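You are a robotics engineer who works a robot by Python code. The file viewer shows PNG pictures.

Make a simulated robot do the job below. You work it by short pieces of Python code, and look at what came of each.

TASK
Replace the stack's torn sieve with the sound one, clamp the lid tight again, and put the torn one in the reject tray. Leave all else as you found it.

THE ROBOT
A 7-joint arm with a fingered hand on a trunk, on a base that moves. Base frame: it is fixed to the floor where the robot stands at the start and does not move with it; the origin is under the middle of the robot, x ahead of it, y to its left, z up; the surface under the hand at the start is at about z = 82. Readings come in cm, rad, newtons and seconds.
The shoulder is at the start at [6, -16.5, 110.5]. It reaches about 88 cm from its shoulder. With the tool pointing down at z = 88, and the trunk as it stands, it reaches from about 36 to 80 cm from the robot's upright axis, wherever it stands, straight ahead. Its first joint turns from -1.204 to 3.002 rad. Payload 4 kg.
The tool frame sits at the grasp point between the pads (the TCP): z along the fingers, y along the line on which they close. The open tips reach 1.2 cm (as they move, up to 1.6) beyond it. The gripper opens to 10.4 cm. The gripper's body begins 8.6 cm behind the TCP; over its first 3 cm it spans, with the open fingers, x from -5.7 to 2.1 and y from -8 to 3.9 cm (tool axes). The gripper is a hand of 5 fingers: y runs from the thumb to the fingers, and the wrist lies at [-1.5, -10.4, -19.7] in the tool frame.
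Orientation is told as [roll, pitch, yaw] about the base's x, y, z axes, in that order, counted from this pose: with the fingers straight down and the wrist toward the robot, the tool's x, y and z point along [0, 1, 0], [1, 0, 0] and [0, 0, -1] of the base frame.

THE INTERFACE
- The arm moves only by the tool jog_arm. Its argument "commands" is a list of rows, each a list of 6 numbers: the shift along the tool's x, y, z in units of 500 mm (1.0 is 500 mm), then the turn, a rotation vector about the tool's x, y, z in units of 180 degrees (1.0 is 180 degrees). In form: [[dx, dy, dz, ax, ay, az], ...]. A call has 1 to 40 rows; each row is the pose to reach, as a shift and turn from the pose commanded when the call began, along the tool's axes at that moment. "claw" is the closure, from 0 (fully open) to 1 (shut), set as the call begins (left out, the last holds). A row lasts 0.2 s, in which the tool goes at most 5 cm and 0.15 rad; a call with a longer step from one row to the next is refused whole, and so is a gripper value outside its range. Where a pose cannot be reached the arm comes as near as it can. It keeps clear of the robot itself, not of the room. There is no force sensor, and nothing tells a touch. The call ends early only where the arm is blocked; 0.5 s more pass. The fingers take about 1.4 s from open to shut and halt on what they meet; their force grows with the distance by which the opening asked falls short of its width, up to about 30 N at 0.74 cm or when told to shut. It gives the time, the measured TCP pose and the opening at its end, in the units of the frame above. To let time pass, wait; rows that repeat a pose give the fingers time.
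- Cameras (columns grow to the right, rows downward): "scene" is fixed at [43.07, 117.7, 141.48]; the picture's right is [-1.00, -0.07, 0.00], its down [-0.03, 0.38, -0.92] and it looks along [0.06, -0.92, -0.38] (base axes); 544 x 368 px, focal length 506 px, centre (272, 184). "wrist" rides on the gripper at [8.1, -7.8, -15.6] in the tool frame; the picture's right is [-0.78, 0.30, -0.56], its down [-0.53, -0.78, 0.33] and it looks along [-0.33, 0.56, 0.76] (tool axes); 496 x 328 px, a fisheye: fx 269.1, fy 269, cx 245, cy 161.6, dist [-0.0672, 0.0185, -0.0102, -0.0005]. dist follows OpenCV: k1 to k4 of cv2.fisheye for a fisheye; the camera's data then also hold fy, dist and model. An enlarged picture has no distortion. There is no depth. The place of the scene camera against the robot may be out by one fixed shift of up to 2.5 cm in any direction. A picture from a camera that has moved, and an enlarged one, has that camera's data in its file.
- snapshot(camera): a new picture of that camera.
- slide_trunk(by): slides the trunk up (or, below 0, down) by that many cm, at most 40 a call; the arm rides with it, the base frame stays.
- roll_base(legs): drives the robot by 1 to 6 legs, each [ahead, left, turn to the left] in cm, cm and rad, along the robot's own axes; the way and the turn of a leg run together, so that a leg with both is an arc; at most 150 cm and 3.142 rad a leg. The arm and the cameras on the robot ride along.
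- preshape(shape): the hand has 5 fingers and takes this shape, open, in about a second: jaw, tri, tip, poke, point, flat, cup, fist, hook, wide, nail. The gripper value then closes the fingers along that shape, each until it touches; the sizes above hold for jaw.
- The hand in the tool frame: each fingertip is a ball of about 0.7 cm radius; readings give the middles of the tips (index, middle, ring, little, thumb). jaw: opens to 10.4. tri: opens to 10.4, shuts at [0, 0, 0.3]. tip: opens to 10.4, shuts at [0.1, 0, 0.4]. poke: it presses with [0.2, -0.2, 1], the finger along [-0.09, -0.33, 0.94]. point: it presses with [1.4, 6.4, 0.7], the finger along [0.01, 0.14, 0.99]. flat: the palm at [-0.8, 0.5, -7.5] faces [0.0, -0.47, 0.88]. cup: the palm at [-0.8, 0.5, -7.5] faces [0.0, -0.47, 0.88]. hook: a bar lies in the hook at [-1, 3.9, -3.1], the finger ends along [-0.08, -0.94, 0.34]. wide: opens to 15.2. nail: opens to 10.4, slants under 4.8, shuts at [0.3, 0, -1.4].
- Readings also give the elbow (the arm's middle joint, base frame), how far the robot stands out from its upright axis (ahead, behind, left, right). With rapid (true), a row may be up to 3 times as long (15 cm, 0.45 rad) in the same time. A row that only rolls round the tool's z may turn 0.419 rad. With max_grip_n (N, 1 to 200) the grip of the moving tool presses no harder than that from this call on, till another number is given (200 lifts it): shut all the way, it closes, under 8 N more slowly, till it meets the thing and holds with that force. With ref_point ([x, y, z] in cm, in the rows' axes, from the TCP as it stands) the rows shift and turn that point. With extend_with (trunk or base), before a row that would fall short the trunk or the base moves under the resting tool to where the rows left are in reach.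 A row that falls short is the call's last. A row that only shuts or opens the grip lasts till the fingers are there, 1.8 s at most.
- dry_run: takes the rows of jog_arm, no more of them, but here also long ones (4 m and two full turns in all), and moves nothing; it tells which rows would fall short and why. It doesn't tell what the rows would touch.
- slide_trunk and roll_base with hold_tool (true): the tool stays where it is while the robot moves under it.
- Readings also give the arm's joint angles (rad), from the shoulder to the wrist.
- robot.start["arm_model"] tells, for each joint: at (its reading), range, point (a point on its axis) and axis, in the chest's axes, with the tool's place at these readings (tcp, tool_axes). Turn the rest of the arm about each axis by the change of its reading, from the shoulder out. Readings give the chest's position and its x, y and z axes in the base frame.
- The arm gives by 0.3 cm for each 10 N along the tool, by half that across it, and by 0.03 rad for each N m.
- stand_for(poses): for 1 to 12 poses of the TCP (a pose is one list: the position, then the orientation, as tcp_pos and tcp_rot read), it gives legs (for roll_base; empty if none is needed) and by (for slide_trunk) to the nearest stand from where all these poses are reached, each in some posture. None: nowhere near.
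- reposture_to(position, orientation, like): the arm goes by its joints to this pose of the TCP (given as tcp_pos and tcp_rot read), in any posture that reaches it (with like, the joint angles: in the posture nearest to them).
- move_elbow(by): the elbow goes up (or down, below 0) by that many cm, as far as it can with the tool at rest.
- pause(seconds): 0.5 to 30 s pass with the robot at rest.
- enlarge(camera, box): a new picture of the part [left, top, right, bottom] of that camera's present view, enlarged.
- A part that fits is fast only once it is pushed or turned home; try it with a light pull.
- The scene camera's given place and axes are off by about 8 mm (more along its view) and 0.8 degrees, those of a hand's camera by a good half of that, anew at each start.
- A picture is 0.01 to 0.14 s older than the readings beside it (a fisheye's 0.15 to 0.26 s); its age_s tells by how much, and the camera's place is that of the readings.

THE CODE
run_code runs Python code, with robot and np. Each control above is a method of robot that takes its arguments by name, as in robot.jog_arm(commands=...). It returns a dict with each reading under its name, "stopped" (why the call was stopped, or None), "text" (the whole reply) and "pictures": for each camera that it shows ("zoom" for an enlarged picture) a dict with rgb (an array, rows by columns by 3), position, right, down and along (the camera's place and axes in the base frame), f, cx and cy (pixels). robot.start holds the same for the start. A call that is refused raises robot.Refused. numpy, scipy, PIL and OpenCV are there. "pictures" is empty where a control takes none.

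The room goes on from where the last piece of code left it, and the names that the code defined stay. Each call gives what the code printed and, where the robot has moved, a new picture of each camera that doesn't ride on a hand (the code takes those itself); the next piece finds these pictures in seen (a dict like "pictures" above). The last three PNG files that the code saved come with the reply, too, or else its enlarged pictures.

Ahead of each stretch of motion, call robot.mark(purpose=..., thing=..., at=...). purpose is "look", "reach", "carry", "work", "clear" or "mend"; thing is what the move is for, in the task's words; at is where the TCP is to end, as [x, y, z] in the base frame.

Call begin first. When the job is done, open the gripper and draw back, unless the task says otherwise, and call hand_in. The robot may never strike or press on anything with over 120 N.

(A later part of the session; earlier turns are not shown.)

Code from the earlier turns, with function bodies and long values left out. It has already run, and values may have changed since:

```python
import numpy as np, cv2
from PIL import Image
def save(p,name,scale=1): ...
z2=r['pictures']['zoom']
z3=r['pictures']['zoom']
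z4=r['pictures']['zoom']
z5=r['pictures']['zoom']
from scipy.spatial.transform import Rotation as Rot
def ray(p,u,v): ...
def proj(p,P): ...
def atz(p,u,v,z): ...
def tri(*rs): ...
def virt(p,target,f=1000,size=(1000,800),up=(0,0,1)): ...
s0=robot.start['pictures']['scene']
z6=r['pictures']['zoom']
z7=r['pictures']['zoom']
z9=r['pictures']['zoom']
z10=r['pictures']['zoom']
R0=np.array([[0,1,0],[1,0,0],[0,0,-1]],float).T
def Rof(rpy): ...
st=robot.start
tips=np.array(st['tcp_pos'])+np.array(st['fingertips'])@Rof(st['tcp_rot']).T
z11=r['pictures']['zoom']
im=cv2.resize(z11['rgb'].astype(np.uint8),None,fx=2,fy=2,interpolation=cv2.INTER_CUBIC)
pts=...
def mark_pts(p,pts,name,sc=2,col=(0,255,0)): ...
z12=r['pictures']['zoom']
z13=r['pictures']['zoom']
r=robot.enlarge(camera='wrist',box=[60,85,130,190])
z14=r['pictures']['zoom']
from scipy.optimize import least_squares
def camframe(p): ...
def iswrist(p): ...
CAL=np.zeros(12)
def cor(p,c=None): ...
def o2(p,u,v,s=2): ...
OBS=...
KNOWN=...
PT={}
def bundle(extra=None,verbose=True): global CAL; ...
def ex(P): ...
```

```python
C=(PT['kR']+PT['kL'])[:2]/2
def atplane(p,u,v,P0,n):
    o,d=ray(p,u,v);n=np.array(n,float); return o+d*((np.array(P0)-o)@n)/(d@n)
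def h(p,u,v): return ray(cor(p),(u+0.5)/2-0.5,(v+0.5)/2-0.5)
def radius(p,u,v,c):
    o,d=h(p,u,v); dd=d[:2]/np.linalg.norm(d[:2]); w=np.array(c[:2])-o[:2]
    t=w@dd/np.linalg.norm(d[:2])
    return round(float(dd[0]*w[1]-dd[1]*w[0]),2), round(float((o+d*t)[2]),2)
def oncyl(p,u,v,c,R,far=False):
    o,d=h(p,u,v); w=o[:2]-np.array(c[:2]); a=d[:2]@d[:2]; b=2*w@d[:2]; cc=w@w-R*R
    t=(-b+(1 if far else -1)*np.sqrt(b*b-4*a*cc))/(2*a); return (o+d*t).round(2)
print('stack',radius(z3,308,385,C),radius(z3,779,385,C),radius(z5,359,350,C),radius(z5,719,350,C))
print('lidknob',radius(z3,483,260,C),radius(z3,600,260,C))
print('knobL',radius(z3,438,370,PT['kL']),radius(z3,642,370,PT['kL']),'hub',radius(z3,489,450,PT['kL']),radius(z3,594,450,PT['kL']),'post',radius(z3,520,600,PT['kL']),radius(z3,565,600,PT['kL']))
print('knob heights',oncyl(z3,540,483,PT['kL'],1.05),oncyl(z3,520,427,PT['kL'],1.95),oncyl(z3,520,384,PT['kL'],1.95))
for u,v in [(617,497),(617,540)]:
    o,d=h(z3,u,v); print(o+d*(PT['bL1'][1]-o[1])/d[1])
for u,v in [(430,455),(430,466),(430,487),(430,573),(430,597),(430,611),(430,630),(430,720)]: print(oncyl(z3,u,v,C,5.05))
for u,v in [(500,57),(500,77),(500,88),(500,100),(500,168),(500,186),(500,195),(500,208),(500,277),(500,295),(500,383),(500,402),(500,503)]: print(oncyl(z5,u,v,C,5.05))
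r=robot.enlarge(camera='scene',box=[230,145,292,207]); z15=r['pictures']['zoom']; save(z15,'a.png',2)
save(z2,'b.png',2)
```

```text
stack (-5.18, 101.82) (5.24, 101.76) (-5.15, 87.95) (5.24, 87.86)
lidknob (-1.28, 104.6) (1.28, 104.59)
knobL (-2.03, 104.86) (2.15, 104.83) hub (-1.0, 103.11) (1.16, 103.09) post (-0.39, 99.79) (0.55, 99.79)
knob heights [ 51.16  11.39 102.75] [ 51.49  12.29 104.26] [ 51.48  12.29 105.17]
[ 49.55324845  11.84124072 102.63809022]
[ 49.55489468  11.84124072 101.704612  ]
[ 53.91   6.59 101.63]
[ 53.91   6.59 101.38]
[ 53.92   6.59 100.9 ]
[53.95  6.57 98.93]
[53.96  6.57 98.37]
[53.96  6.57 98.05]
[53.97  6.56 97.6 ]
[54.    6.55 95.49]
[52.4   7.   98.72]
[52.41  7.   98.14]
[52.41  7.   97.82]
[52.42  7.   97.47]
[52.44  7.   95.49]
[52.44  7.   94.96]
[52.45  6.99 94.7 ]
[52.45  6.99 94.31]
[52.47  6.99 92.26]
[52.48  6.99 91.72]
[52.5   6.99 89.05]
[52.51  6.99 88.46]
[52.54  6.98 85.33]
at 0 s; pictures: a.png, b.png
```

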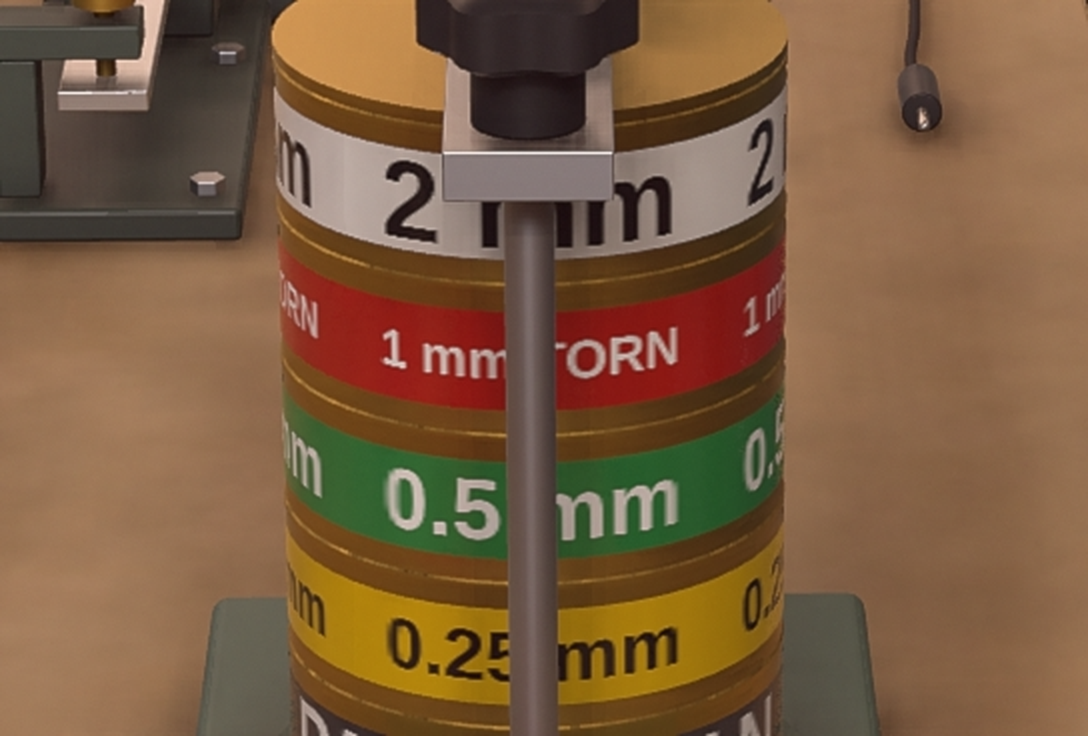

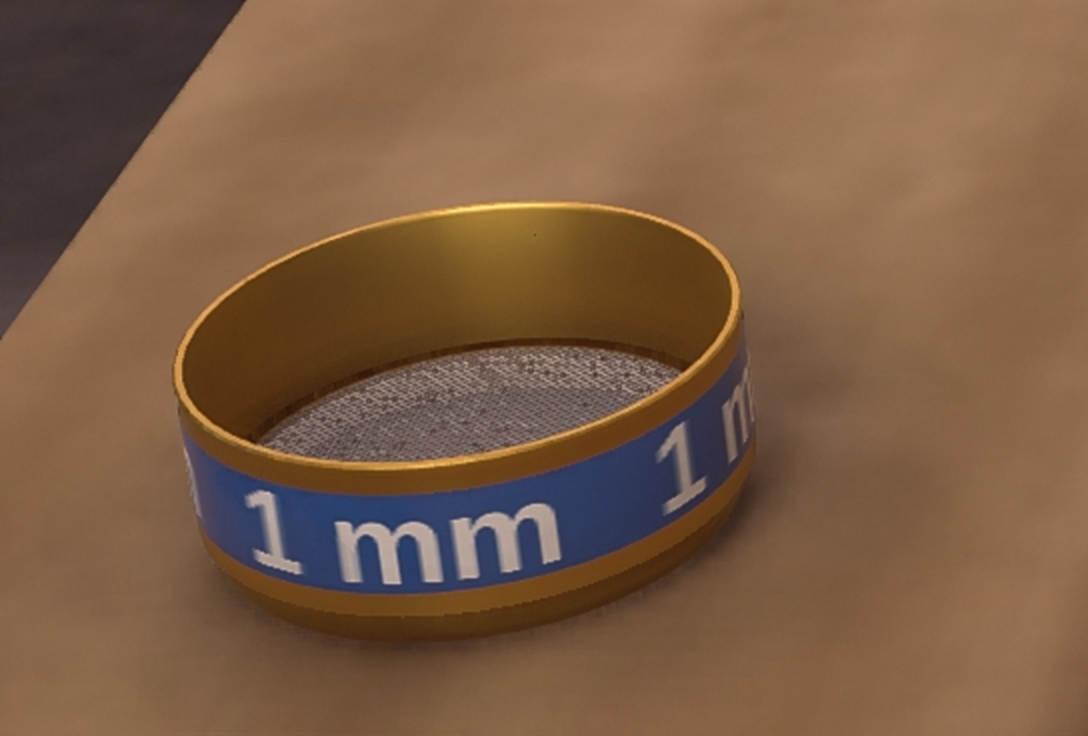

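```python
def fitcircle(obs,x0,fixR=None,fixz=None):
    # obs: list of (pic,u,v) 2x px on a horizontal circle
    def res(x):
        R=fixR or x[3]; z=fixz or x[2]; out=[]
        for p,u,v in obs:
            o,d=h(p,u,v); P=o+d*(z-o[2])/d[2]
            out.append(np.linalg.norm(P[:2]-x[:2])-R)
        return np.array(out+[1e-4*(x[2]-x0[2]),1e-4*(x[3]-x0[3])])
    s=least_squares(res,np.array(x0,float)); return s.x.round(2),s.fun.round(2)
rimS=[(z2,u,v) for u,v in [(173,372),(200,317),(300,251),(400,217),(530,202),(650,215),(720,250),(743,298),(720,352),(600,427),(500,456),(380,470),(260,455),(195,418)]]
rimW=[(z10,u,v) for u,v in [(726,760),(740,739),(765,736),(820,751),(870,787),(889,825),(880,843),(850,847),(800,834),(750,801)]]
print(fitcircle(rimS+rimW,[82,25,86,5.2])); print(fitcircle(rimS,[82,25,86,5.2],fixR=5.2)); print(fitcircle(rimS+rimW,[82,25,86,5.2],fixR=5.2))
SS=fitcircle(rimS+rimW,[82,25,86,5.2],fixR=5.2)[0]
print([oncyl(z2,u,v,SS,R) for u,v,R in [(420,468,5.2),(420,494,5.2),(420,593,5.2),(420,617,5.2),(420,641,4.8)]])
s0c=cor(s0)
for u,v in [(350,316),(301,113),(17,318),(158,111)]: print(atz(s0c,u,v,82).round(1))
for u,v in [(263,690),(815,686)]: print(atz(cor(z5),u/2,v/2,82).round(1))
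for u,v in [(50,574),(280,574)]: print(atz(cor(z3),u/2,v/2,82).round(1))
for u,v in [(143,151),(195,151),(293,154)]: print(atz(s0c,u,v,82).round(1))
AM=st['arm_model']; q0=np.array(AM['at']); AX=np.array(AM['axis']);AX/=np.linalg.norm(AX,axis=1)[:,None]; PP=np.array(AM['point']); LIM=np.array(AM['range'])
T0=np.array(AM['tcp']); RT0=np.array(AM['tool_axes']).T; U,_,Vt=np.linalg.svd(RT0); RT0=U@Vt
def rodr(a,t):
    K=np.array([[0,-a[2],a[1]],[a[2],0,-a[0]],[-a[1],a[0],0]]); return np.eye(3)+np.sin(t)*K+(1-np.cos(t))*K@K
def fk(q,full=False):
    R=np.eye(3);t=np.zeros(3);axs=[];ps=[]
    for i in range(7):
        axs.append(R@AX[i]);ps.append(R@PP[i]+t)
        Ri=rodr(AX[i],q[i]-q0[i]); t=R@(PP[i]-Ri@PP[i])+t; R=R@Ri
    p=R@T0+t
    if full: return p,R@RT0,np.array(axs),np.array(ps)
    return p,R@RT0
def ik(p,R,q,n=60,center=0.05):
    q=q.copy();mid=LIM.mean(1);half=(LIM[:,1]-LIM[:,0])/2
    for it in range(n):
        pp,RR,axs,ps=fk(q,True)
        e=np.concatenate([(p-pp)/30,Rot.from_matrix(R@RR.T).as_rotvec()])
        J=np.vstack([np.cross(axs,pp-ps).T/30,axs.T])
        Ji=J.T@np.linalg.inv(J@J.T+1e-3*np.eye(6))
        s=(q-mid)/half
        dq=Ji@e+(np.eye(7)-Ji@J)@(-center*4*s**5 if it<n-8 else np.zeros(7))
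        m=np.abs(dq).max()
        if m>0.3:dq*=0.3/m
        q=np.clip(q+dq,LIM[:,0]+0.03,LIM[:,1]-0.03)
    pp,RR=fk(q); return q,np.linalg.norm(p-pp)+30*Rot.from_matrix(R@RR.T).magnitude()
print(fk(q0))
```

```text
(array([83.28, 22.76, 85.94,  5.2 ]), array([ 0.19,  0.18,  0.12,  0.13,  0.02, -0.05, -0.1 , -0.14, -0.14, -0.18, -0.14, -0.02,  0.07,  0.1 ,  0.16,  0.12, -0.02, -0.23, -0.42, -0.21,  0.11,
        0.12,  0.19,  0.15, -0.  , -0.  ]))
(array([83.46, 22.73, 85.93,  5.2 ]), array([ 0.03,  0.  , -0.03,  0.02, -0.03, -0.  ,  0.01,  0.02,  0.03, -0.03, -0.05,  0.01,  0.02, -0.01, -0.  ,  0.  ]))
(array([83.28, 22.76, 85.94,  5.2 ]), array([ 0.18,  0.18,  0.12,  0.13,  0.01, -0.05, -0.1 , -0.14, -0.14, -0.18, -0.15, -0.02,  0.07,  0.1 ,  0.16,  0.12, -0.02, -0.23, -0.42, -0.21,  0.11,
        0.11,  0.19,  0.15, -0.  ,  0.  ]))
[array([82.38, 27.88, 85.98]), array([82.44, 27.89, 85.43]), array([82.7 , 27.93, 83.33]), array([82.76, 27.93, 82.81]), array([83.  , 27.55, 82.04])]
[32.4 39.6 82. ]
[  41.8 -107.1   82. ]
[93.3 43.7 82. ]
[ 107.2 -106.5   82. ]
[58.6 12.1 82. ]
[43.6 11.  82. ]
[ 70.1 -37.8  82. ]
[ 63.1 -38.3  82. ]
[ 97.6 -50.4  82. ]
[ 79.2 -51.6  82. ]
[ 44.4 -50.5  82. ]
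(array([ 41.35, -23.97,   7.  ]), array([[ 0.0002077 ,  0.9999962 ,  0.0027494 ],
       [ 0.99998486, -0.00019257, -0.00550018],
       [-0.00549963,  0.0027505 , -0.99998109]]))
at 0 s; pictures: none, as the robot has not moved
```

```python
def yawR(y): return Rof([0,0,y])
def yawrange(P,chest,qs=None):
    p=np.array(P,float)-chest
    best=None
    q,e=ik(p,yawR(0.3),q0 if qs is None else qs,n=150)
    if e>0.3: return None
    out=[]
    for sg in(-1,1):
        qq=q.copy();y=0.3
        while abs(y)<4:
            q2,e=ik(p,yawR(y+sg*0.15),qq,n=20)
            if e>0.3: break
            qq=q2;y+=sg*0.15
        out.append(round(np.degrees(y)))
    return out
import time
t=time.time()
for bx,by in [(0,0),(0,20),(5,15),(5,25),(5,35)]:
  for tz in [0,15,28]:
    ch=np.array([bx,by,110.5+tz])
    print((bx,by,tz),'kR',yawrange(PT['kR'],ch),'kL',yawrange(PT['kL'],ch),'S',yawrange([83.4,22.7,84.5],ch),'tray',yawrange([61,29.5,85],ch))
print(time.time()-t)
```

```text
(0, 0, 0) kR [-112, 43] kL [-86, 60] S None tray [9, 52]
(0, 0, 15) kR [-232, 43] kL [-120, 60] S None tray None
(0, 0, 28) kR [-232, 52] kL [-232, 60] S None tray None
(0, 20, 0) kR [-112, 17] kL [-120, 43] S None tray [-86, 52]
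(0, 20, 15) kR [-232, 26] kL [-232, 43] S None tray [-69, 52]
(0, 20, 28) kR [-232, 26] kL [-232, 43] S None tray [-43, 43]
(5, 15, 0) kR [-120, 34] kL [-129, 52] S None tray [-77, 60]
(5, 15, 15) kR [-232, 34] kL [-232, 52] S None tray [-69, 60]
(5, 15, 28) kR [-232, 34] kL [-232, 60] S None tray [-34, 52]
(5, 25, 0) kR [-103, 17] kL [-129, 43] S [-34, 17] tray [-129, 52]
(5, 25, 15) kR [-232, 17] kL [-232, 43] S None tray [-120, 52]
(5, 25, 28) kR [-232, 17] kL [-232, 43] S None tray [-77, 52]
(5, 35, 0) kR None kL [-120, 26] S None tray [-232, 43]
(5, 35, 15) kR None kL [-232, 26] S None tray [-232, 43]
(5, 35, 28) kR None kL [-232, 26] S None tray [-112, 52]
10.826295375823975
at 0 s; pictures: none, as the robot has not moved
```

```python
r=robot.enlarge(camera='scene',box=[0,270,544,368]); save(r['pictures']['zoom'],'a.png',2)
r=robot.enlarge(camera='wrist',box=[0,200,170,328]); save(r['pictures']['zoom'],'b.png',2)
r=robot.enlarge(camera='scene',box=[330,0,544,368]); save(r['pictures']['zoom'],'c.png',2)
poses=[[*PT['kR'],0,0,0.3],[*PT['kR'],0,0,-1.8],[*PT['kL'],0,0,0.3],[*PT['kL'],0,0,-1.8],[83.4,22.7,84.5,0,0,0],[61,29.5,85,0,0,0]]
r=robot.stand_for(poses=[[float(x) for x in p] for p in poses]); print(r['text'])
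```

```text
legs: [[15.0, 15.0, 0.0]]
by: 0.0
at 0 s; pictures: scene, a.png, b.png, c.png
```

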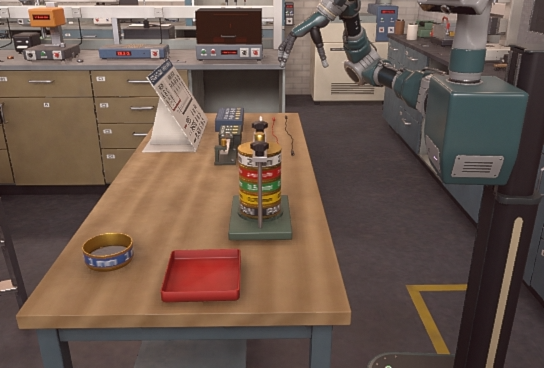

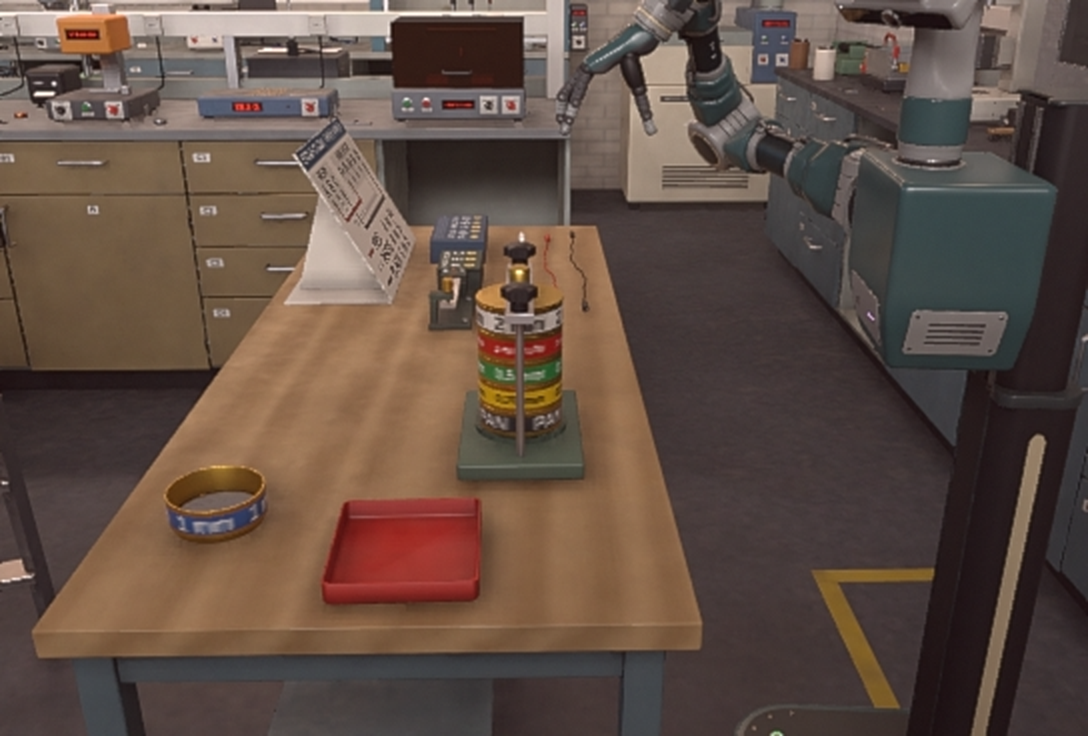

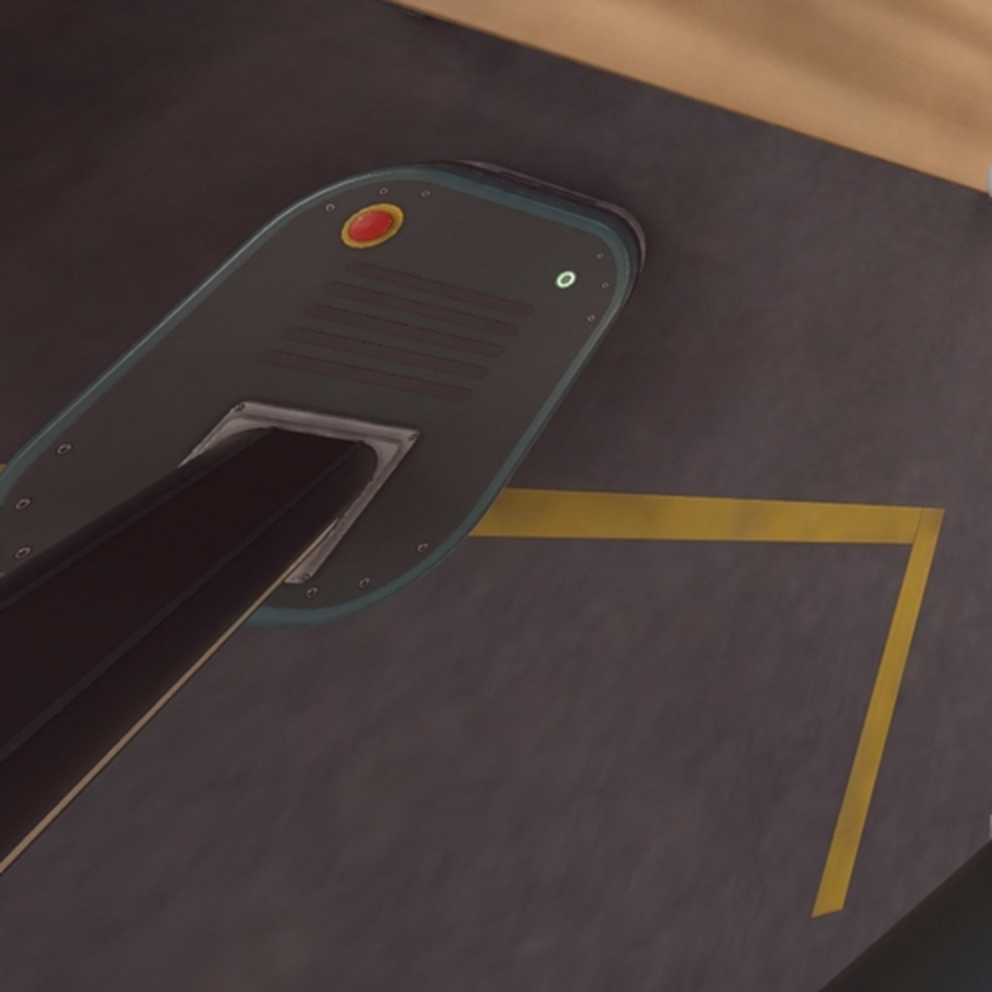

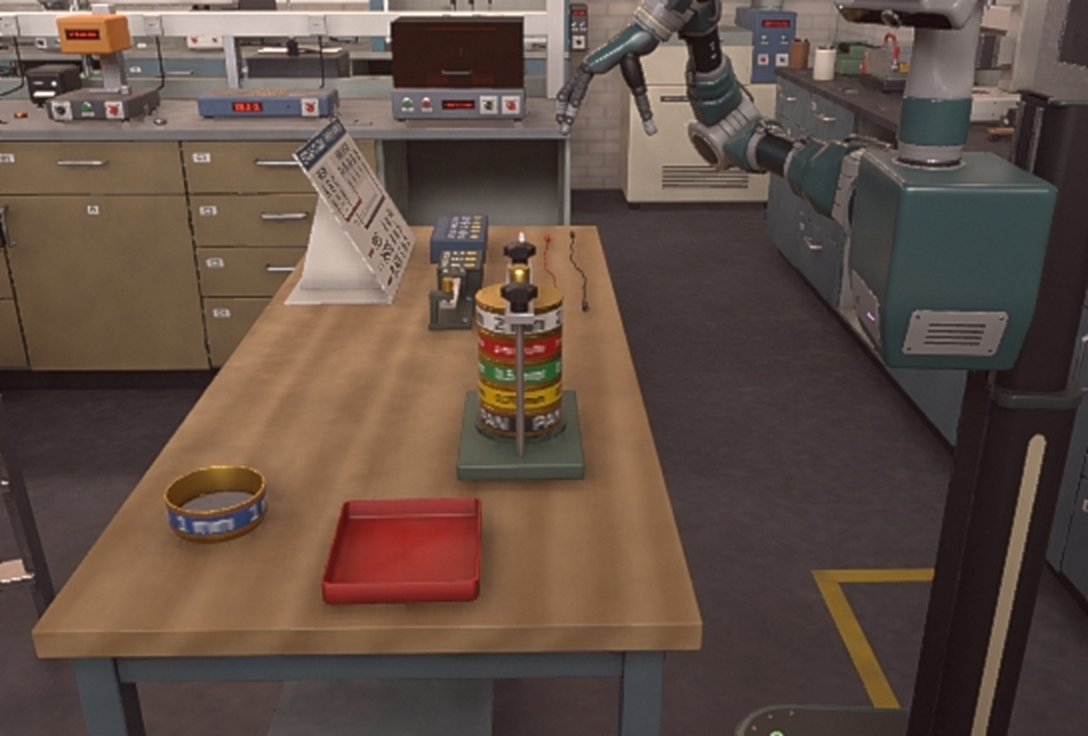

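```python
def chestpose(bx,by,hd,tz): return np.array([bx,by,110.5+tz]),Rot.from_euler('z',hd).as_matrix()
def ikw(P,R,ch,q,**k): return ik(ch[1].T@(np.array(P,float)-ch[0]),ch[1].T@R,q,**k)
def armpts(q,ch):
    p,R,axs,ps=fk(q,True); return ps@ch[1].T+ch[0]
def clear(q,ch):
    ps=armpts(q,ch); best=99
    for a,b in [(ps[1],ps[3]),(ps[3],ps[5])]:
        L=a+np.linspace(0,1,30)[:,None]*(b-a)
        for k in('kR','kL'):
            d=np.hypot(np.linalg.norm(L[:,:2]-PT[k][:2],axis=1),np.maximum(L[:,2]-105,0)); best=min(best,d.min())
    return round(best,1)
def yawrange2(P,ch):
    q,e=ikw(P,yawR(-0.4),ch,q0,n=150)
    if e>0.3: return None
    out=[]
    for sg in(-1,1):
        qq=q.copy();y=-0.4
        while abs(y)<3.5:
            q2,e=ikw(P,yawR(y+sg*0.1),ch,qq,n=20)
            if e>0.3: break
            qq=q2;y+=sg*0.1
        out.append(round(np.degrees(y)))
    return out
for stand in [(8,20,0.0),(8,22,0.25),(7,26,0.3),(8,18,0.35)]:
  for tz in (10,18):
    ch=chestpose(*stand,tz); print(stand,tz,'kR',yawrange2(PT['kR'],ch),'kL',yawrange2(PT['kL'],ch))
    for nm,P,y in [('S',[83.4,22.7,84.5],0),('S',[83.4,22.7,84.5],-0.4),('tray',[61,29.5,85],0),('stack',[51.85,2,96],0.07),('stackhi',[51.85,2,113],0.07),('lid',[48,-23,85],0.07),('s2',[66,-20,84.5],-0.3)]:
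        q,e=ikw(P,yawR(y),ch,q0,n=150); print('   ',nm,round(e,1),q.round(2),armpts(q,ch)[3].round(0),clear(q,ch))
```

```text
(8, 20, 0.0) 10 kR [-201, 23] kL [-201, 52]
    S 0.0 [ 1.38  0.03 -1.82  0.66 -2.01  0.79 -2.23] [ 47.   5. 114.] 6.8
    S 0.0 [ 1.36 -0.13 -1.84  0.44 -2.08  0.99 -1.88] [ 46.  10. 113.] 7.0
    tray 0.0 [ 1.49  0.21 -1.96  1.69 -2.39  1.23 -1.36] [ 47.  -1. 117.] 7.1
    stack 0.0 [ 1.26  1.26 -1.42  2.38 -2.32  1.23 -1.99] [ 26. -28. 117.] 16.5
    stackhi 0.0 [ 1.89  1.23 -1.47  2.3  -1.77  1.45 -2.12] [ 26. -27. 125.] 29.7
    lid 0.0 [-0.01  1.81 -0.75  1.93 -2.27  0.2  -2.3 ] [ 15. -29. 127.] 23.9
    s2 0.0 [ 1.18  1.2  -1.55  1.55 -2.27  0.77 -2.16] [ 27. -27. 115.] 12.4
(8, 20, 0.0) 18 kR [-201, 29] kL [-201, 52]
    S 0.2 [ 1.19 -0.21 -1.74  0.12 -1.9   0.61 -2.55] [ 44.  13. 116.] 9.1
    S 2.4 [ 1.24 -0.16 -1.98  0.36 -2.05  0.86 -1.8 ] [ 45.  11. 117.] 9.5
    tray 0.0 [ 1.33  0.17 -2.01  1.55 -2.54  1.15 -1.33] [ 46.  -0. 120.] 8.6
    stack 0.0 [ 0.95  1.21 -1.36  2.29 -2.58  1.13 -1.95] [ 25. -27. 121.] 16.5
    stackhi 0.0 [ 1.61  1.27 -1.46  2.38 -2.01  1.35 -2.06] [ 26. -28. 129.] 30.3
    lid 0.0 [ 0.33  1.57 -1.11  1.79 -2.45  0.22 -2.3 ] [ 15. -30. 127.] 23.9
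    s2 0.0 [ 1.03  1.1  -1.55  1.39 -2.39  0.63 -2.06] [ 29. -26. 120.] 12.4
(8, 22, 0.25) 10 kR [-201, 17] kL None
    S 0.0 [ 1.41  0.5  -1.81  1.04 -2.15  0.84 -2.01] [ 51.   1. 115.] 9.7
    S 0.0 [ 1.42  0.39 -1.86  0.95 -2.17  1.07 -1.63] [ 51.   5. 115.] 9.2
    tray 0.0 [ 1.44  0.59 -1.91  1.9  -2.48  1.32 -1.32] [ 50.  -2. 116.] 6.2
    stack 0.0 [ 0.64  1.76 -0.93  2.47 -2.33  0.97 -1.9 ] [ 24. -25. 125.] 16.5
    stackhi 0.0 [ 0.58  1.98 -0.27  2.39 -1.6   1.13 -2.2 ] [ 20. -24. 133.] 30.4
    lid 0.0 [ 0.69  1.99 -1.62  1.9  -2.24  0.01 -2.34] [ 18. -25. 130.] 23.9
    s2 0.0 [ 0.6   1.56 -1.09  1.6  -2.22  0.62 -2.12] [ 28. -25. 119.] 12.4
(8, 22, 0.25) 18 kR [-69, 109] kL None
    S 0.0 [ 1.27  0.4  -1.84  0.84 -2.18  0.69 -2.  ] [ 50.   4. 119.] 10.9
    S 0.0 [ 1.28  0.28 -1.88  0.72 -2.2   0.93 -1.63] [ 50.   8. 118.] 11.2
    tray 0.0 [ 1.29  0.54 -1.96  1.75 -2.63  1.22 -1.26] [ 49.  -0. 120.] 8.1
    stack 0.0 [ 0.59  1.63 -1.15  2.38 -2.66  0.91 -1.75] [ 27. -25. 129.] 16.5
    stackhi 0.0 [ 0.5   1.96 -0.5   2.47 -1.92  0.96 -2.03] [ 21. -24. 140.] 30.4
    lid 0.0 [ 1.35  1.88 -2.24  1.75 -2.4   0.07 -2.36] [ 17. -26. 129.] 23.9
    s2 0.0 [ 0.55  1.41 -1.17  1.45 -2.39  0.5  -1.99] [ 30. -23. 123.] 12.3
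(7, 26, 0.3) 10 kR [-201, 11] kL None
    S 0.0 [ 1.39  0.65 -1.78  1.08 -2.14  0.81 -2.07] [ 49.   2. 115.] 9.0
    S 0.0 [ 1.41  0.54 -1.83  1.01 -2.19  1.05 -1.66] [ 50.   6. 115.] 9.0
    tray 0.0 [ 1.37  0.79 -1.83  1.96 -2.54  1.3  -1.41] [ 48.  -2. 115.] 5.9
    stack 0.0 [ 0.75  1.94 -1.12  2.4  -2.28  0.76 -1.98] [ 21. -21. 129.] 16.5
    stackhi 0.0 [ 0.94  2.02 -0.65  2.33 -1.57  1.14 -2.39] [ 17. -20. 130.] 30.4
    lid 15.9 [ 1.75  2.2  -2.1   1.74 -1.55  0.58 -2.97] [  8. -20. 116.] 23.9
    s2 0.0 [ 0.41  1.62 -0.99  1.47 -2.03  0.48 -2.26] [ 28. -20. 121.] 12.1
(7, 26, 0.3) 18 kR [-201, 120] kL None
    S 0.0 [ 1.26  0.55 -1.81  0.88 -2.17  0.66 -2.05] [ 49.   5. 119.] 10.8
    S 0.0 [ 1.28  0.44 -1.86  0.8  -2.22  0.9  -1.64] [ 50.   9. 119.] 11.5
    tray 0.0 [ 1.22  0.73 -1.87  1.81 -2.69  1.2  -1.34] [ 47.  -1. 119.] 7.9
    stack 0.0 [ 0.91  1.78 -1.51  2.32 -2.63  0.74 -1.81] [ 23. -21. 132.] 16.5
    stackhi 0.0 [ 0.74  2.09 -0.82  2.4  -1.84  0.83 -2.21] [ 17. -19. 141.] 30.4
    lid 0.0 [ 0.64  1.8  -1.8   1.6  -1.89 -0.23 -2.66] [ 23. -21. 133.] 23.9
    s2 0.0 [ 0.57  1.46 -1.26  1.31 -2.19  0.36 -2.14] [ 31. -19. 124.] 12.1
(8, 18, 0.35) 10 kR [-201, 23] kL None
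    S 0.0 [ 1.4   0.56 -1.81  1.08 -2.18  0.88 -1.93] [ 52.  -1. 115.] 10.9
    S 0.0 [ 1.42  0.44 -1.86  0.97 -2.18  1.11 -1.57] [ 53.   4. 115.] 10.1
    tray 0.0 [ 1.46  0.59 -1.93  1.88 -2.45  1.35 -1.25] [ 52.  -2. 117.] 6.4
    stack 4.0 [ 0.66  1.79 -0.97  2.48 -2.39  1.05 -1.75] [ 28. -28. 126.] 15.1
    stackhi 0.0 [ 0.63  2.01 -0.29  2.45 -1.61  1.17 -2.07] [ 23. -27. 133.] 30.4
    lid 0.0 [ 1.04  2.12 -1.89  2.01 -2.35  0.15 -2.32] [ 16. -28. 128.] 23.9
    s2 0.0 [ 0.48  1.67 -1.09  1.71 -2.34  0.59 -1.85] [ 31. -27. 122.] 12.4
(8, 18, 0.35) 18 kR None kL None
    S 0.0 [ 1.27  0.46 -1.84  0.88 -2.22  0.73 -1.91] [ 52.   2. 119.] 11.8
    S 0.0 [ 1.28  0.33 -1.88  0.75 -2.2   0.97 -1.56] [ 52.   7. 119.] 11.6
    tray 0.0 [ 1.31  0.54 -1.97  1.73 -2.59  1.25 -1.19] [ 52.  -0. 120.] 8.2
    stack 0.0 [ 0.58  1.65 -1.18  2.44 -2.73  1.01 -1.6 ] [ 31. -27. 130.] 16.5
    stackhi 4.2 [ 0.56  1.98 -0.54  2.48 -1.95  1.03 -1.89] [ 25. -27. 140.] 30.2
    lid 0.0 [ 1.54  2.06 -2.37  1.86 -2.48  0.19 -2.36] [ 16. -29. 128.] 23.9
    s2 0.0 [ 0.29  1.5  -1.01  1.56 -2.55  0.52 -1.7 ] [ 33. -26. 125.] 12.4
at 0 s; pictures: none, as the robot has not moved
```

```python
from scipy.spatial.transform import Slerp
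print([atz(cor(z4),u/2,v/2,z).round(0) for u,v in [(0,530),(90,600)] for z in (0,45,70)])
LAST=dict(st); CMD=[np.array(st['tcp_pos'],float),Rof(st['tcp_rot'])]
def upd(r,resync=False):
    global LAST
    LAST=r
    if resync: CMD[0]=np.array(r['tcp_pos'],float);CMD[1]=Rof(r['tcp_rot'])
    return r
def show(r=None):
    r=r or LAST
    print('t',r['clock'],'stop',r['stopped'],'tcp',r['tcp_pos'],'rot',r['tcp_rot'],'w',r['grip_width'],'| err',(np.array(r['tcp_pos'])-CMD[0]).round(2),Rot.from_matrix(Rof(r['tcp_rot'])@CMD[1].T).as_rotvec().round(3))
    print('   q',r['joint angles'],'elbow',r['elbow'],'chest',r['chest position'],'base',r['robot x, y, heading'])
    print('   tips',r['fingertips'])
def rows_of(poses):
    out=[]
    for p,R in poses:
        out.append([*(CMD[1].T@(p-CMD[0])/50),*(Rot.from_matrix(CMD[1].T@R).as_rotvec()/np.pi)])
    return [[float(x) for x in r] for r in out]
def cmdyaw(): return float(Rot.from_matrix(CMD[1]@R0.T).as_euler('xyz')[2])
def path(wps,v=4.0,w=0.14,blend=2.0,y0=None,ease=True):
    # wps: [x,y,z,yaw] ; vertical tool; rounded corners, eased speed
    y=cmdyaw() if y0 is None else y0
    W=np.array([[*CMD[0],y]]+[list(x) for x in wps],float)
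    pts=[W[0]]
    for a,b in zip(W[:-1],W[1:]):
        L=max(np.linalg.norm(b[:3]-a[:3])/v,abs(b[3]-a[3])/w); n=max(2,int(L*40))
        pts+=list(a+(b-a)*np.linspace(0,1,n+1)[1:,None])
    pts=np.array(pts)
    k=int(blend/v*40)
    if k>0 and len(W)>2:
        pad=np.vstack([np.repeat(pts[:1],2*k,0),pts,np.repeat(pts[-1:],2*k,0)])
        ker=np.ones(2*k+1)/(2*k+1)
        pts=np.stack([np.convolve(pad[:,i],ker,'valid') for i in range(4)],1)
    d=np.maximum(np.linalg.norm(np.diff(pts[:,:3],axis=0),axis=1)/v,np.abs(np.diff(pts[:,3]))/w)
    s=np.concatenate([[0],np.cumsum(d)]);S=s[-1]
    if ease and S>1.5:
        n=int(np.ceil(S+1.2)); sp=np.ones(n); sp[0]=0.5; sp[-1]=0.3
        if n>3: sp[-2]=0.7
        while sp.sum()<S: sp=np.insert(sp,1,1.0)
        t=np.cumsum(sp)/sp.sum()*S
    else:
        n=max(1,int(np.ceil(S))); t=np.linspace(0,S,n+1)[1:]
    Q=np.stack([np.interp(t,s,pts[:,i]) for i in range(4)],1); Q[-1]=W[-1]
    return [(q[:3].copy(),yawR(q[3])) for q in Q]
def run(poses,claw=None,quiet=False,**k):
    for i in range(0,len(poses),40):
        ch=poses[i:i+40]
        kw=dict(k)
        if claw is not None: kw['claw']=float(claw)
        r=robot.jog_arm(commands=rows_of(ch),**kw)
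        CMD[0],CMD[1]=ch[-1][0].copy(),ch[-1][1].copy()
        upd(r)
        if r['stopped']:
            print('STOPPED',r['text']); break
    if not quiet: show(r)
    return r
def hold(n=1): return [(CMD[0].copy(),CMD[1].copy())]*n
def dry(poses):
    r=robot.dry_run(commands=rows_of(poses[:40])); print(r['text']); return r
def mk(purpose,thing,at): robot.mark(purpose=purpose,thing=thing,at=[float(x) for x in at[:3]])
mk('reach','right clamp knob',[PT['kR'][0],PT['kR'][1],105])
r=upd(robot.slide_trunk(by=18,hold_tool=True),True); show()
r=upd(robot.preshape(shape='tri')); show()
```

```text
[array([ 96., 144.,   0.]), array([75., 90., 45.]), array([63., 60., 70.]), array([ 94., 131.,   0.]), array([73., 81., 45.]), array([62., 54., 70.])]
t 3.5 stop None tcp [41.73, -24.75, 117.17] rot [0.002, 0.003, 0.0] w 10.35 | err [0. 0. 0.] [0. 0. 0.]
   q [1.178, 1.426, -0.812, 2.384, -1.857, 1.478, -2.224] elbow [12.37, -49.91, 127.32] chest [0.18, -0.52, 128.49] base [0.27, -0.02, 0.0]
   tips [[0.56, 5.71, 0.33], [-1.08, 5.86, 0.42], [-2.82, 5.93, 0.02], [-4.25, 5.71, -1.95], [-0.06, -5.93, 0.2]]
t 4.4 stop None tcp [41.74, -24.78, 117.22] rot [0.002, 0.003, 0.0] w 10.21 | err [ 0.01 -0.03  0.05] [0. 0. 0.]
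   q [1.18, 1.426, -0.812, 2.384, -1.857, 1.48, -2.224] elbow [12.37, -49.91, 127.32] chest [0.18, -0.52, 128.49] base [0.27, -0.02, 0.0]
   tips [[0.72, 5.8, 0.35], [-0.89, 5.94, 0.35], [-2.53, -0.79, -5.01], [-3.55, -0.9, -5.61], [-0.06, -5.93, 0.2]]
at 4 s; pictures: scene
```

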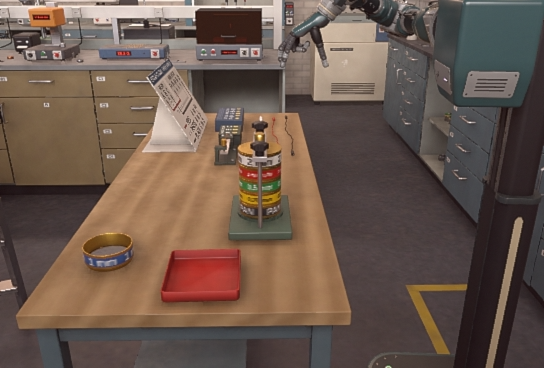

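```python
def lobes(p,uv,c,z):
    out=[]
    for u,v in uv:
        o,d=h(p,u,v);P=o+d*(z-o[2])/d[2];w=P[:2]-c[:2]; out.append((round(np.degrees(np.arctan2(w[1],w[0]))%60),round(np.linalg.norm(w),2)))
    return out
print(lobes(z6,[(525,358),(715,398),(825,540),(735,650),(520,628),(410,470)],PT['kR'],105.2))
print(lobes(z10,[(368,782),(425,762),(515,790),(562,840),(510,850),(420,828)],PT['kL'],105.2))
D=np.radians
def longposes(wps):
    out=[];prev=np.array([*CMD[0],cmdyaw()])
    for w in wps:
        w=np.array(w,float);n=int(np.ceil(max(abs(w[3]-prev[3])/0.3,np.linalg.norm(w[:3]-prev[:3])/10,1)))
        for t in np.linspace(0,1,n+1)[1:]:
            q=prev+(w-prev)*t; out.append((q[:3],yawR(q[3])))
        prev=w
    return out
kR=PT['kR'];kL=PT['kL']
for k in (kR,kL):
    ps=longposes([[k[0],k[1],111,D(-150)],[k[0],k[1],105,D(-150)],[k[0],k[1],105,D(40)]]); print(len(ps)); dry(ps)
```

```text
[(60, np.float64(2.09)), (6, np.float64(2.16)), (9, np.float64(2.14)), (9, np.float64(1.97)), (6, np.float64(2.03)), (3, np.float64(1.98))]
[(6, np.float64(2.1)), (9, np.float64(2.01)), (6, np.float64(1.94)), (3, np.float64(2.25)), (16, np.float64(1.69)), (4, np.float64(1.67))]
22
every row is in reach
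fingertips at the last pose, as now bent (base frame): [[56.3, -1.9, 104.8], [57.5, -3.2, 104.7], [53.4, -8.7, 110.1], [54.0, -9.6, 110.7], [47.9, -10.1, 104.9]]
22
every row is in reach
fingertips at the last pose, as now bent (base frame): [[55.2, 14.8, 104.8], [56.4, 13.6, 104.7], [52.2, 8.1, 110.1], [52.9, 7.1, 110.7], [46.7, 6.7, 104.9]]
at 4 s; pictures: scene
```

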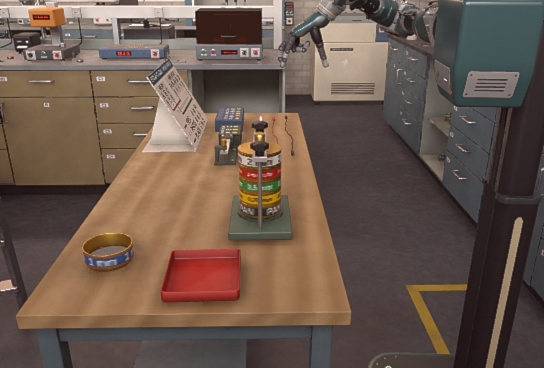

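```python
ps=path([[kR[0],kR[1],111,D(-145)]],w=0.145); print(len(ps))
run(ps,claw=0.38)
def zoomat(cam,P,half,base=None):
    b=base or robot.snapshot(camera=cam)['pictures'][cam]
    u=proj(cor(b),P); H,W=b['rgb'].shape[:2]
    hx=half*(W/H if cam=='scene' else 1)
    box=[int(max(0,u[0]-hx)),int(max(0,u[1]-half)),int(min(W,u[0]+hx)),int(min(H,u[1]+half))]
    return robot.enlarge(camera=cam,box=box)['pictures']['zoom']
def tipsw(r=None):
    r=r or LAST
    return np.array(r['tcp_pos'])+np.array(r['fingertips'])@Rof(r['tcp_rot']).T
w1=robot.snapshot(camera='wrist')['pictures']['wrist']; mark_pts(cor(w1),[PT[k] for k in PT]+list(tipsw()),'a.png')
y1=zoomat('wrist',PT['kR'],38,w1); mark_pts(cor(y1),[PT[k] for k in PT],'b.png')
y2=zoomat('scene',[52,-6,109],31); mark_pts(cor(y2),[PT[k] for k in PT]+list(tipsw()),'c.png'); tips1=tipsw()
```

```text
19
t 9.3 stop None tcp [52.4, -6.25, 111.13] rot [0.002, 0.001, -2.53] w 6.47 | err [-0.01  0.14  0.13] [-0.001 -0.002  0.001]
   q [1.925, 0.183, -2.119, 1.213, -0.908, 1.904, 0.25] elbow [37.95, -20.92, 139.31] chest [0.44, -0.12, 128.48] base [0.27, -0.02, 0.0]
   tips [[0.97, 3.96, 0.48], [-0.88, 3.93, 0.36], [-2.46, -0.73, -5.56], [-3.62, -0.8, -6.18], [0.03, -4.01, 0.31]]
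at 9 s; pictures: scene, a.png, b.png, c.png
```

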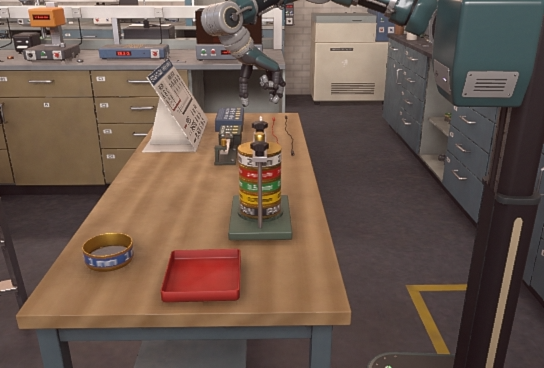

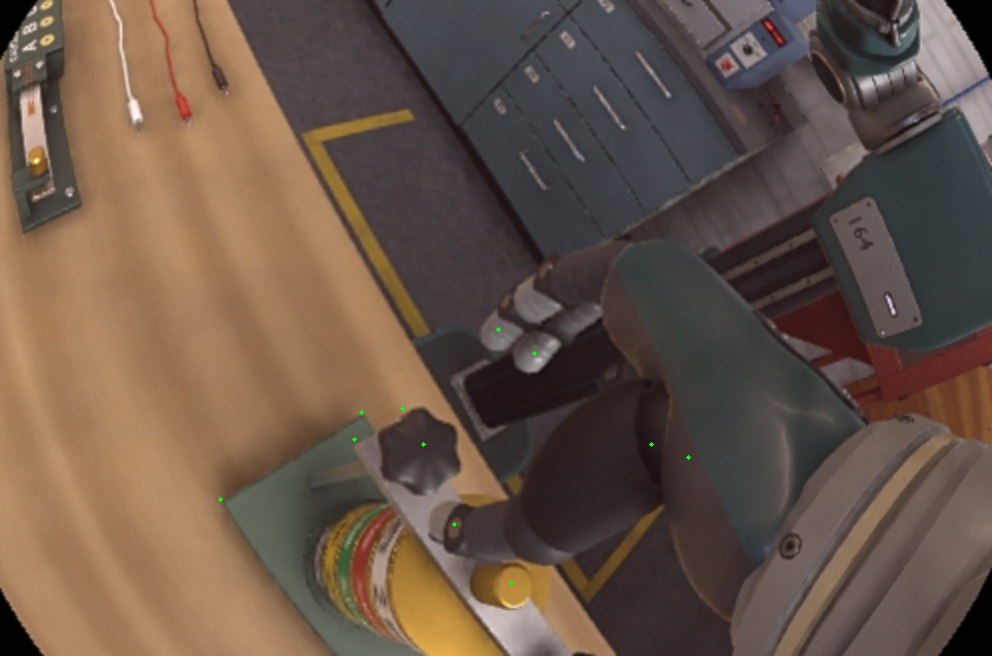

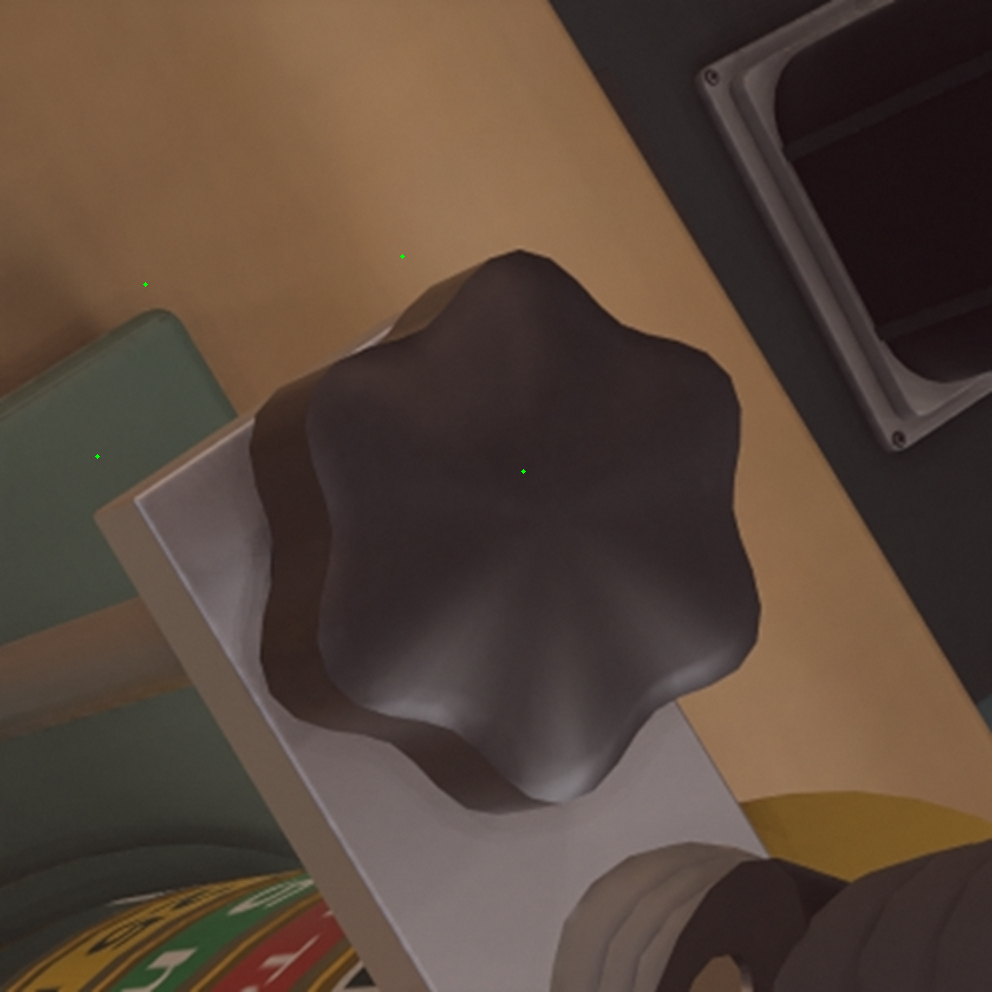

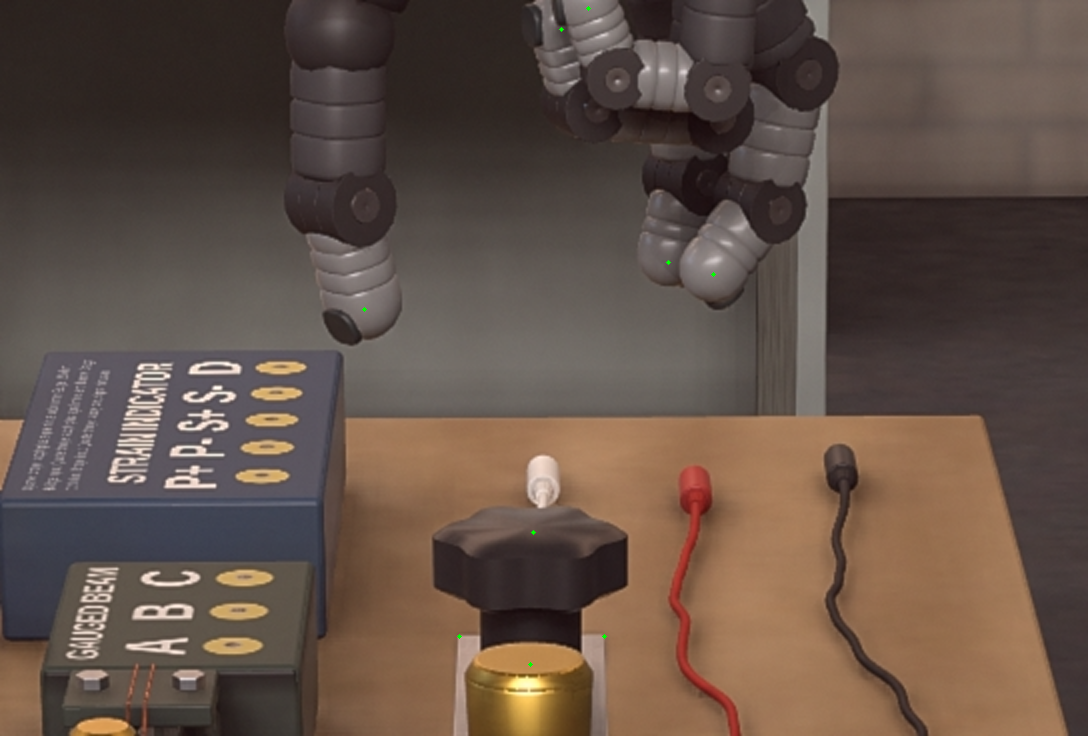

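```python
y3=zoomat('wrist',PT['lid'],35,w1); save(y3,'a.png',2)
y4=zoomat('wrist',tips1[:2].mean(0),30,w1); mark_pts(cor(y4),tips1,'b.png')
y5=zoomat('wrist',[57,-6,86],45,w1); save(y5,'c.png',2)
```

```text
at 9 s; pictures: a.png, b.png, c.png
```

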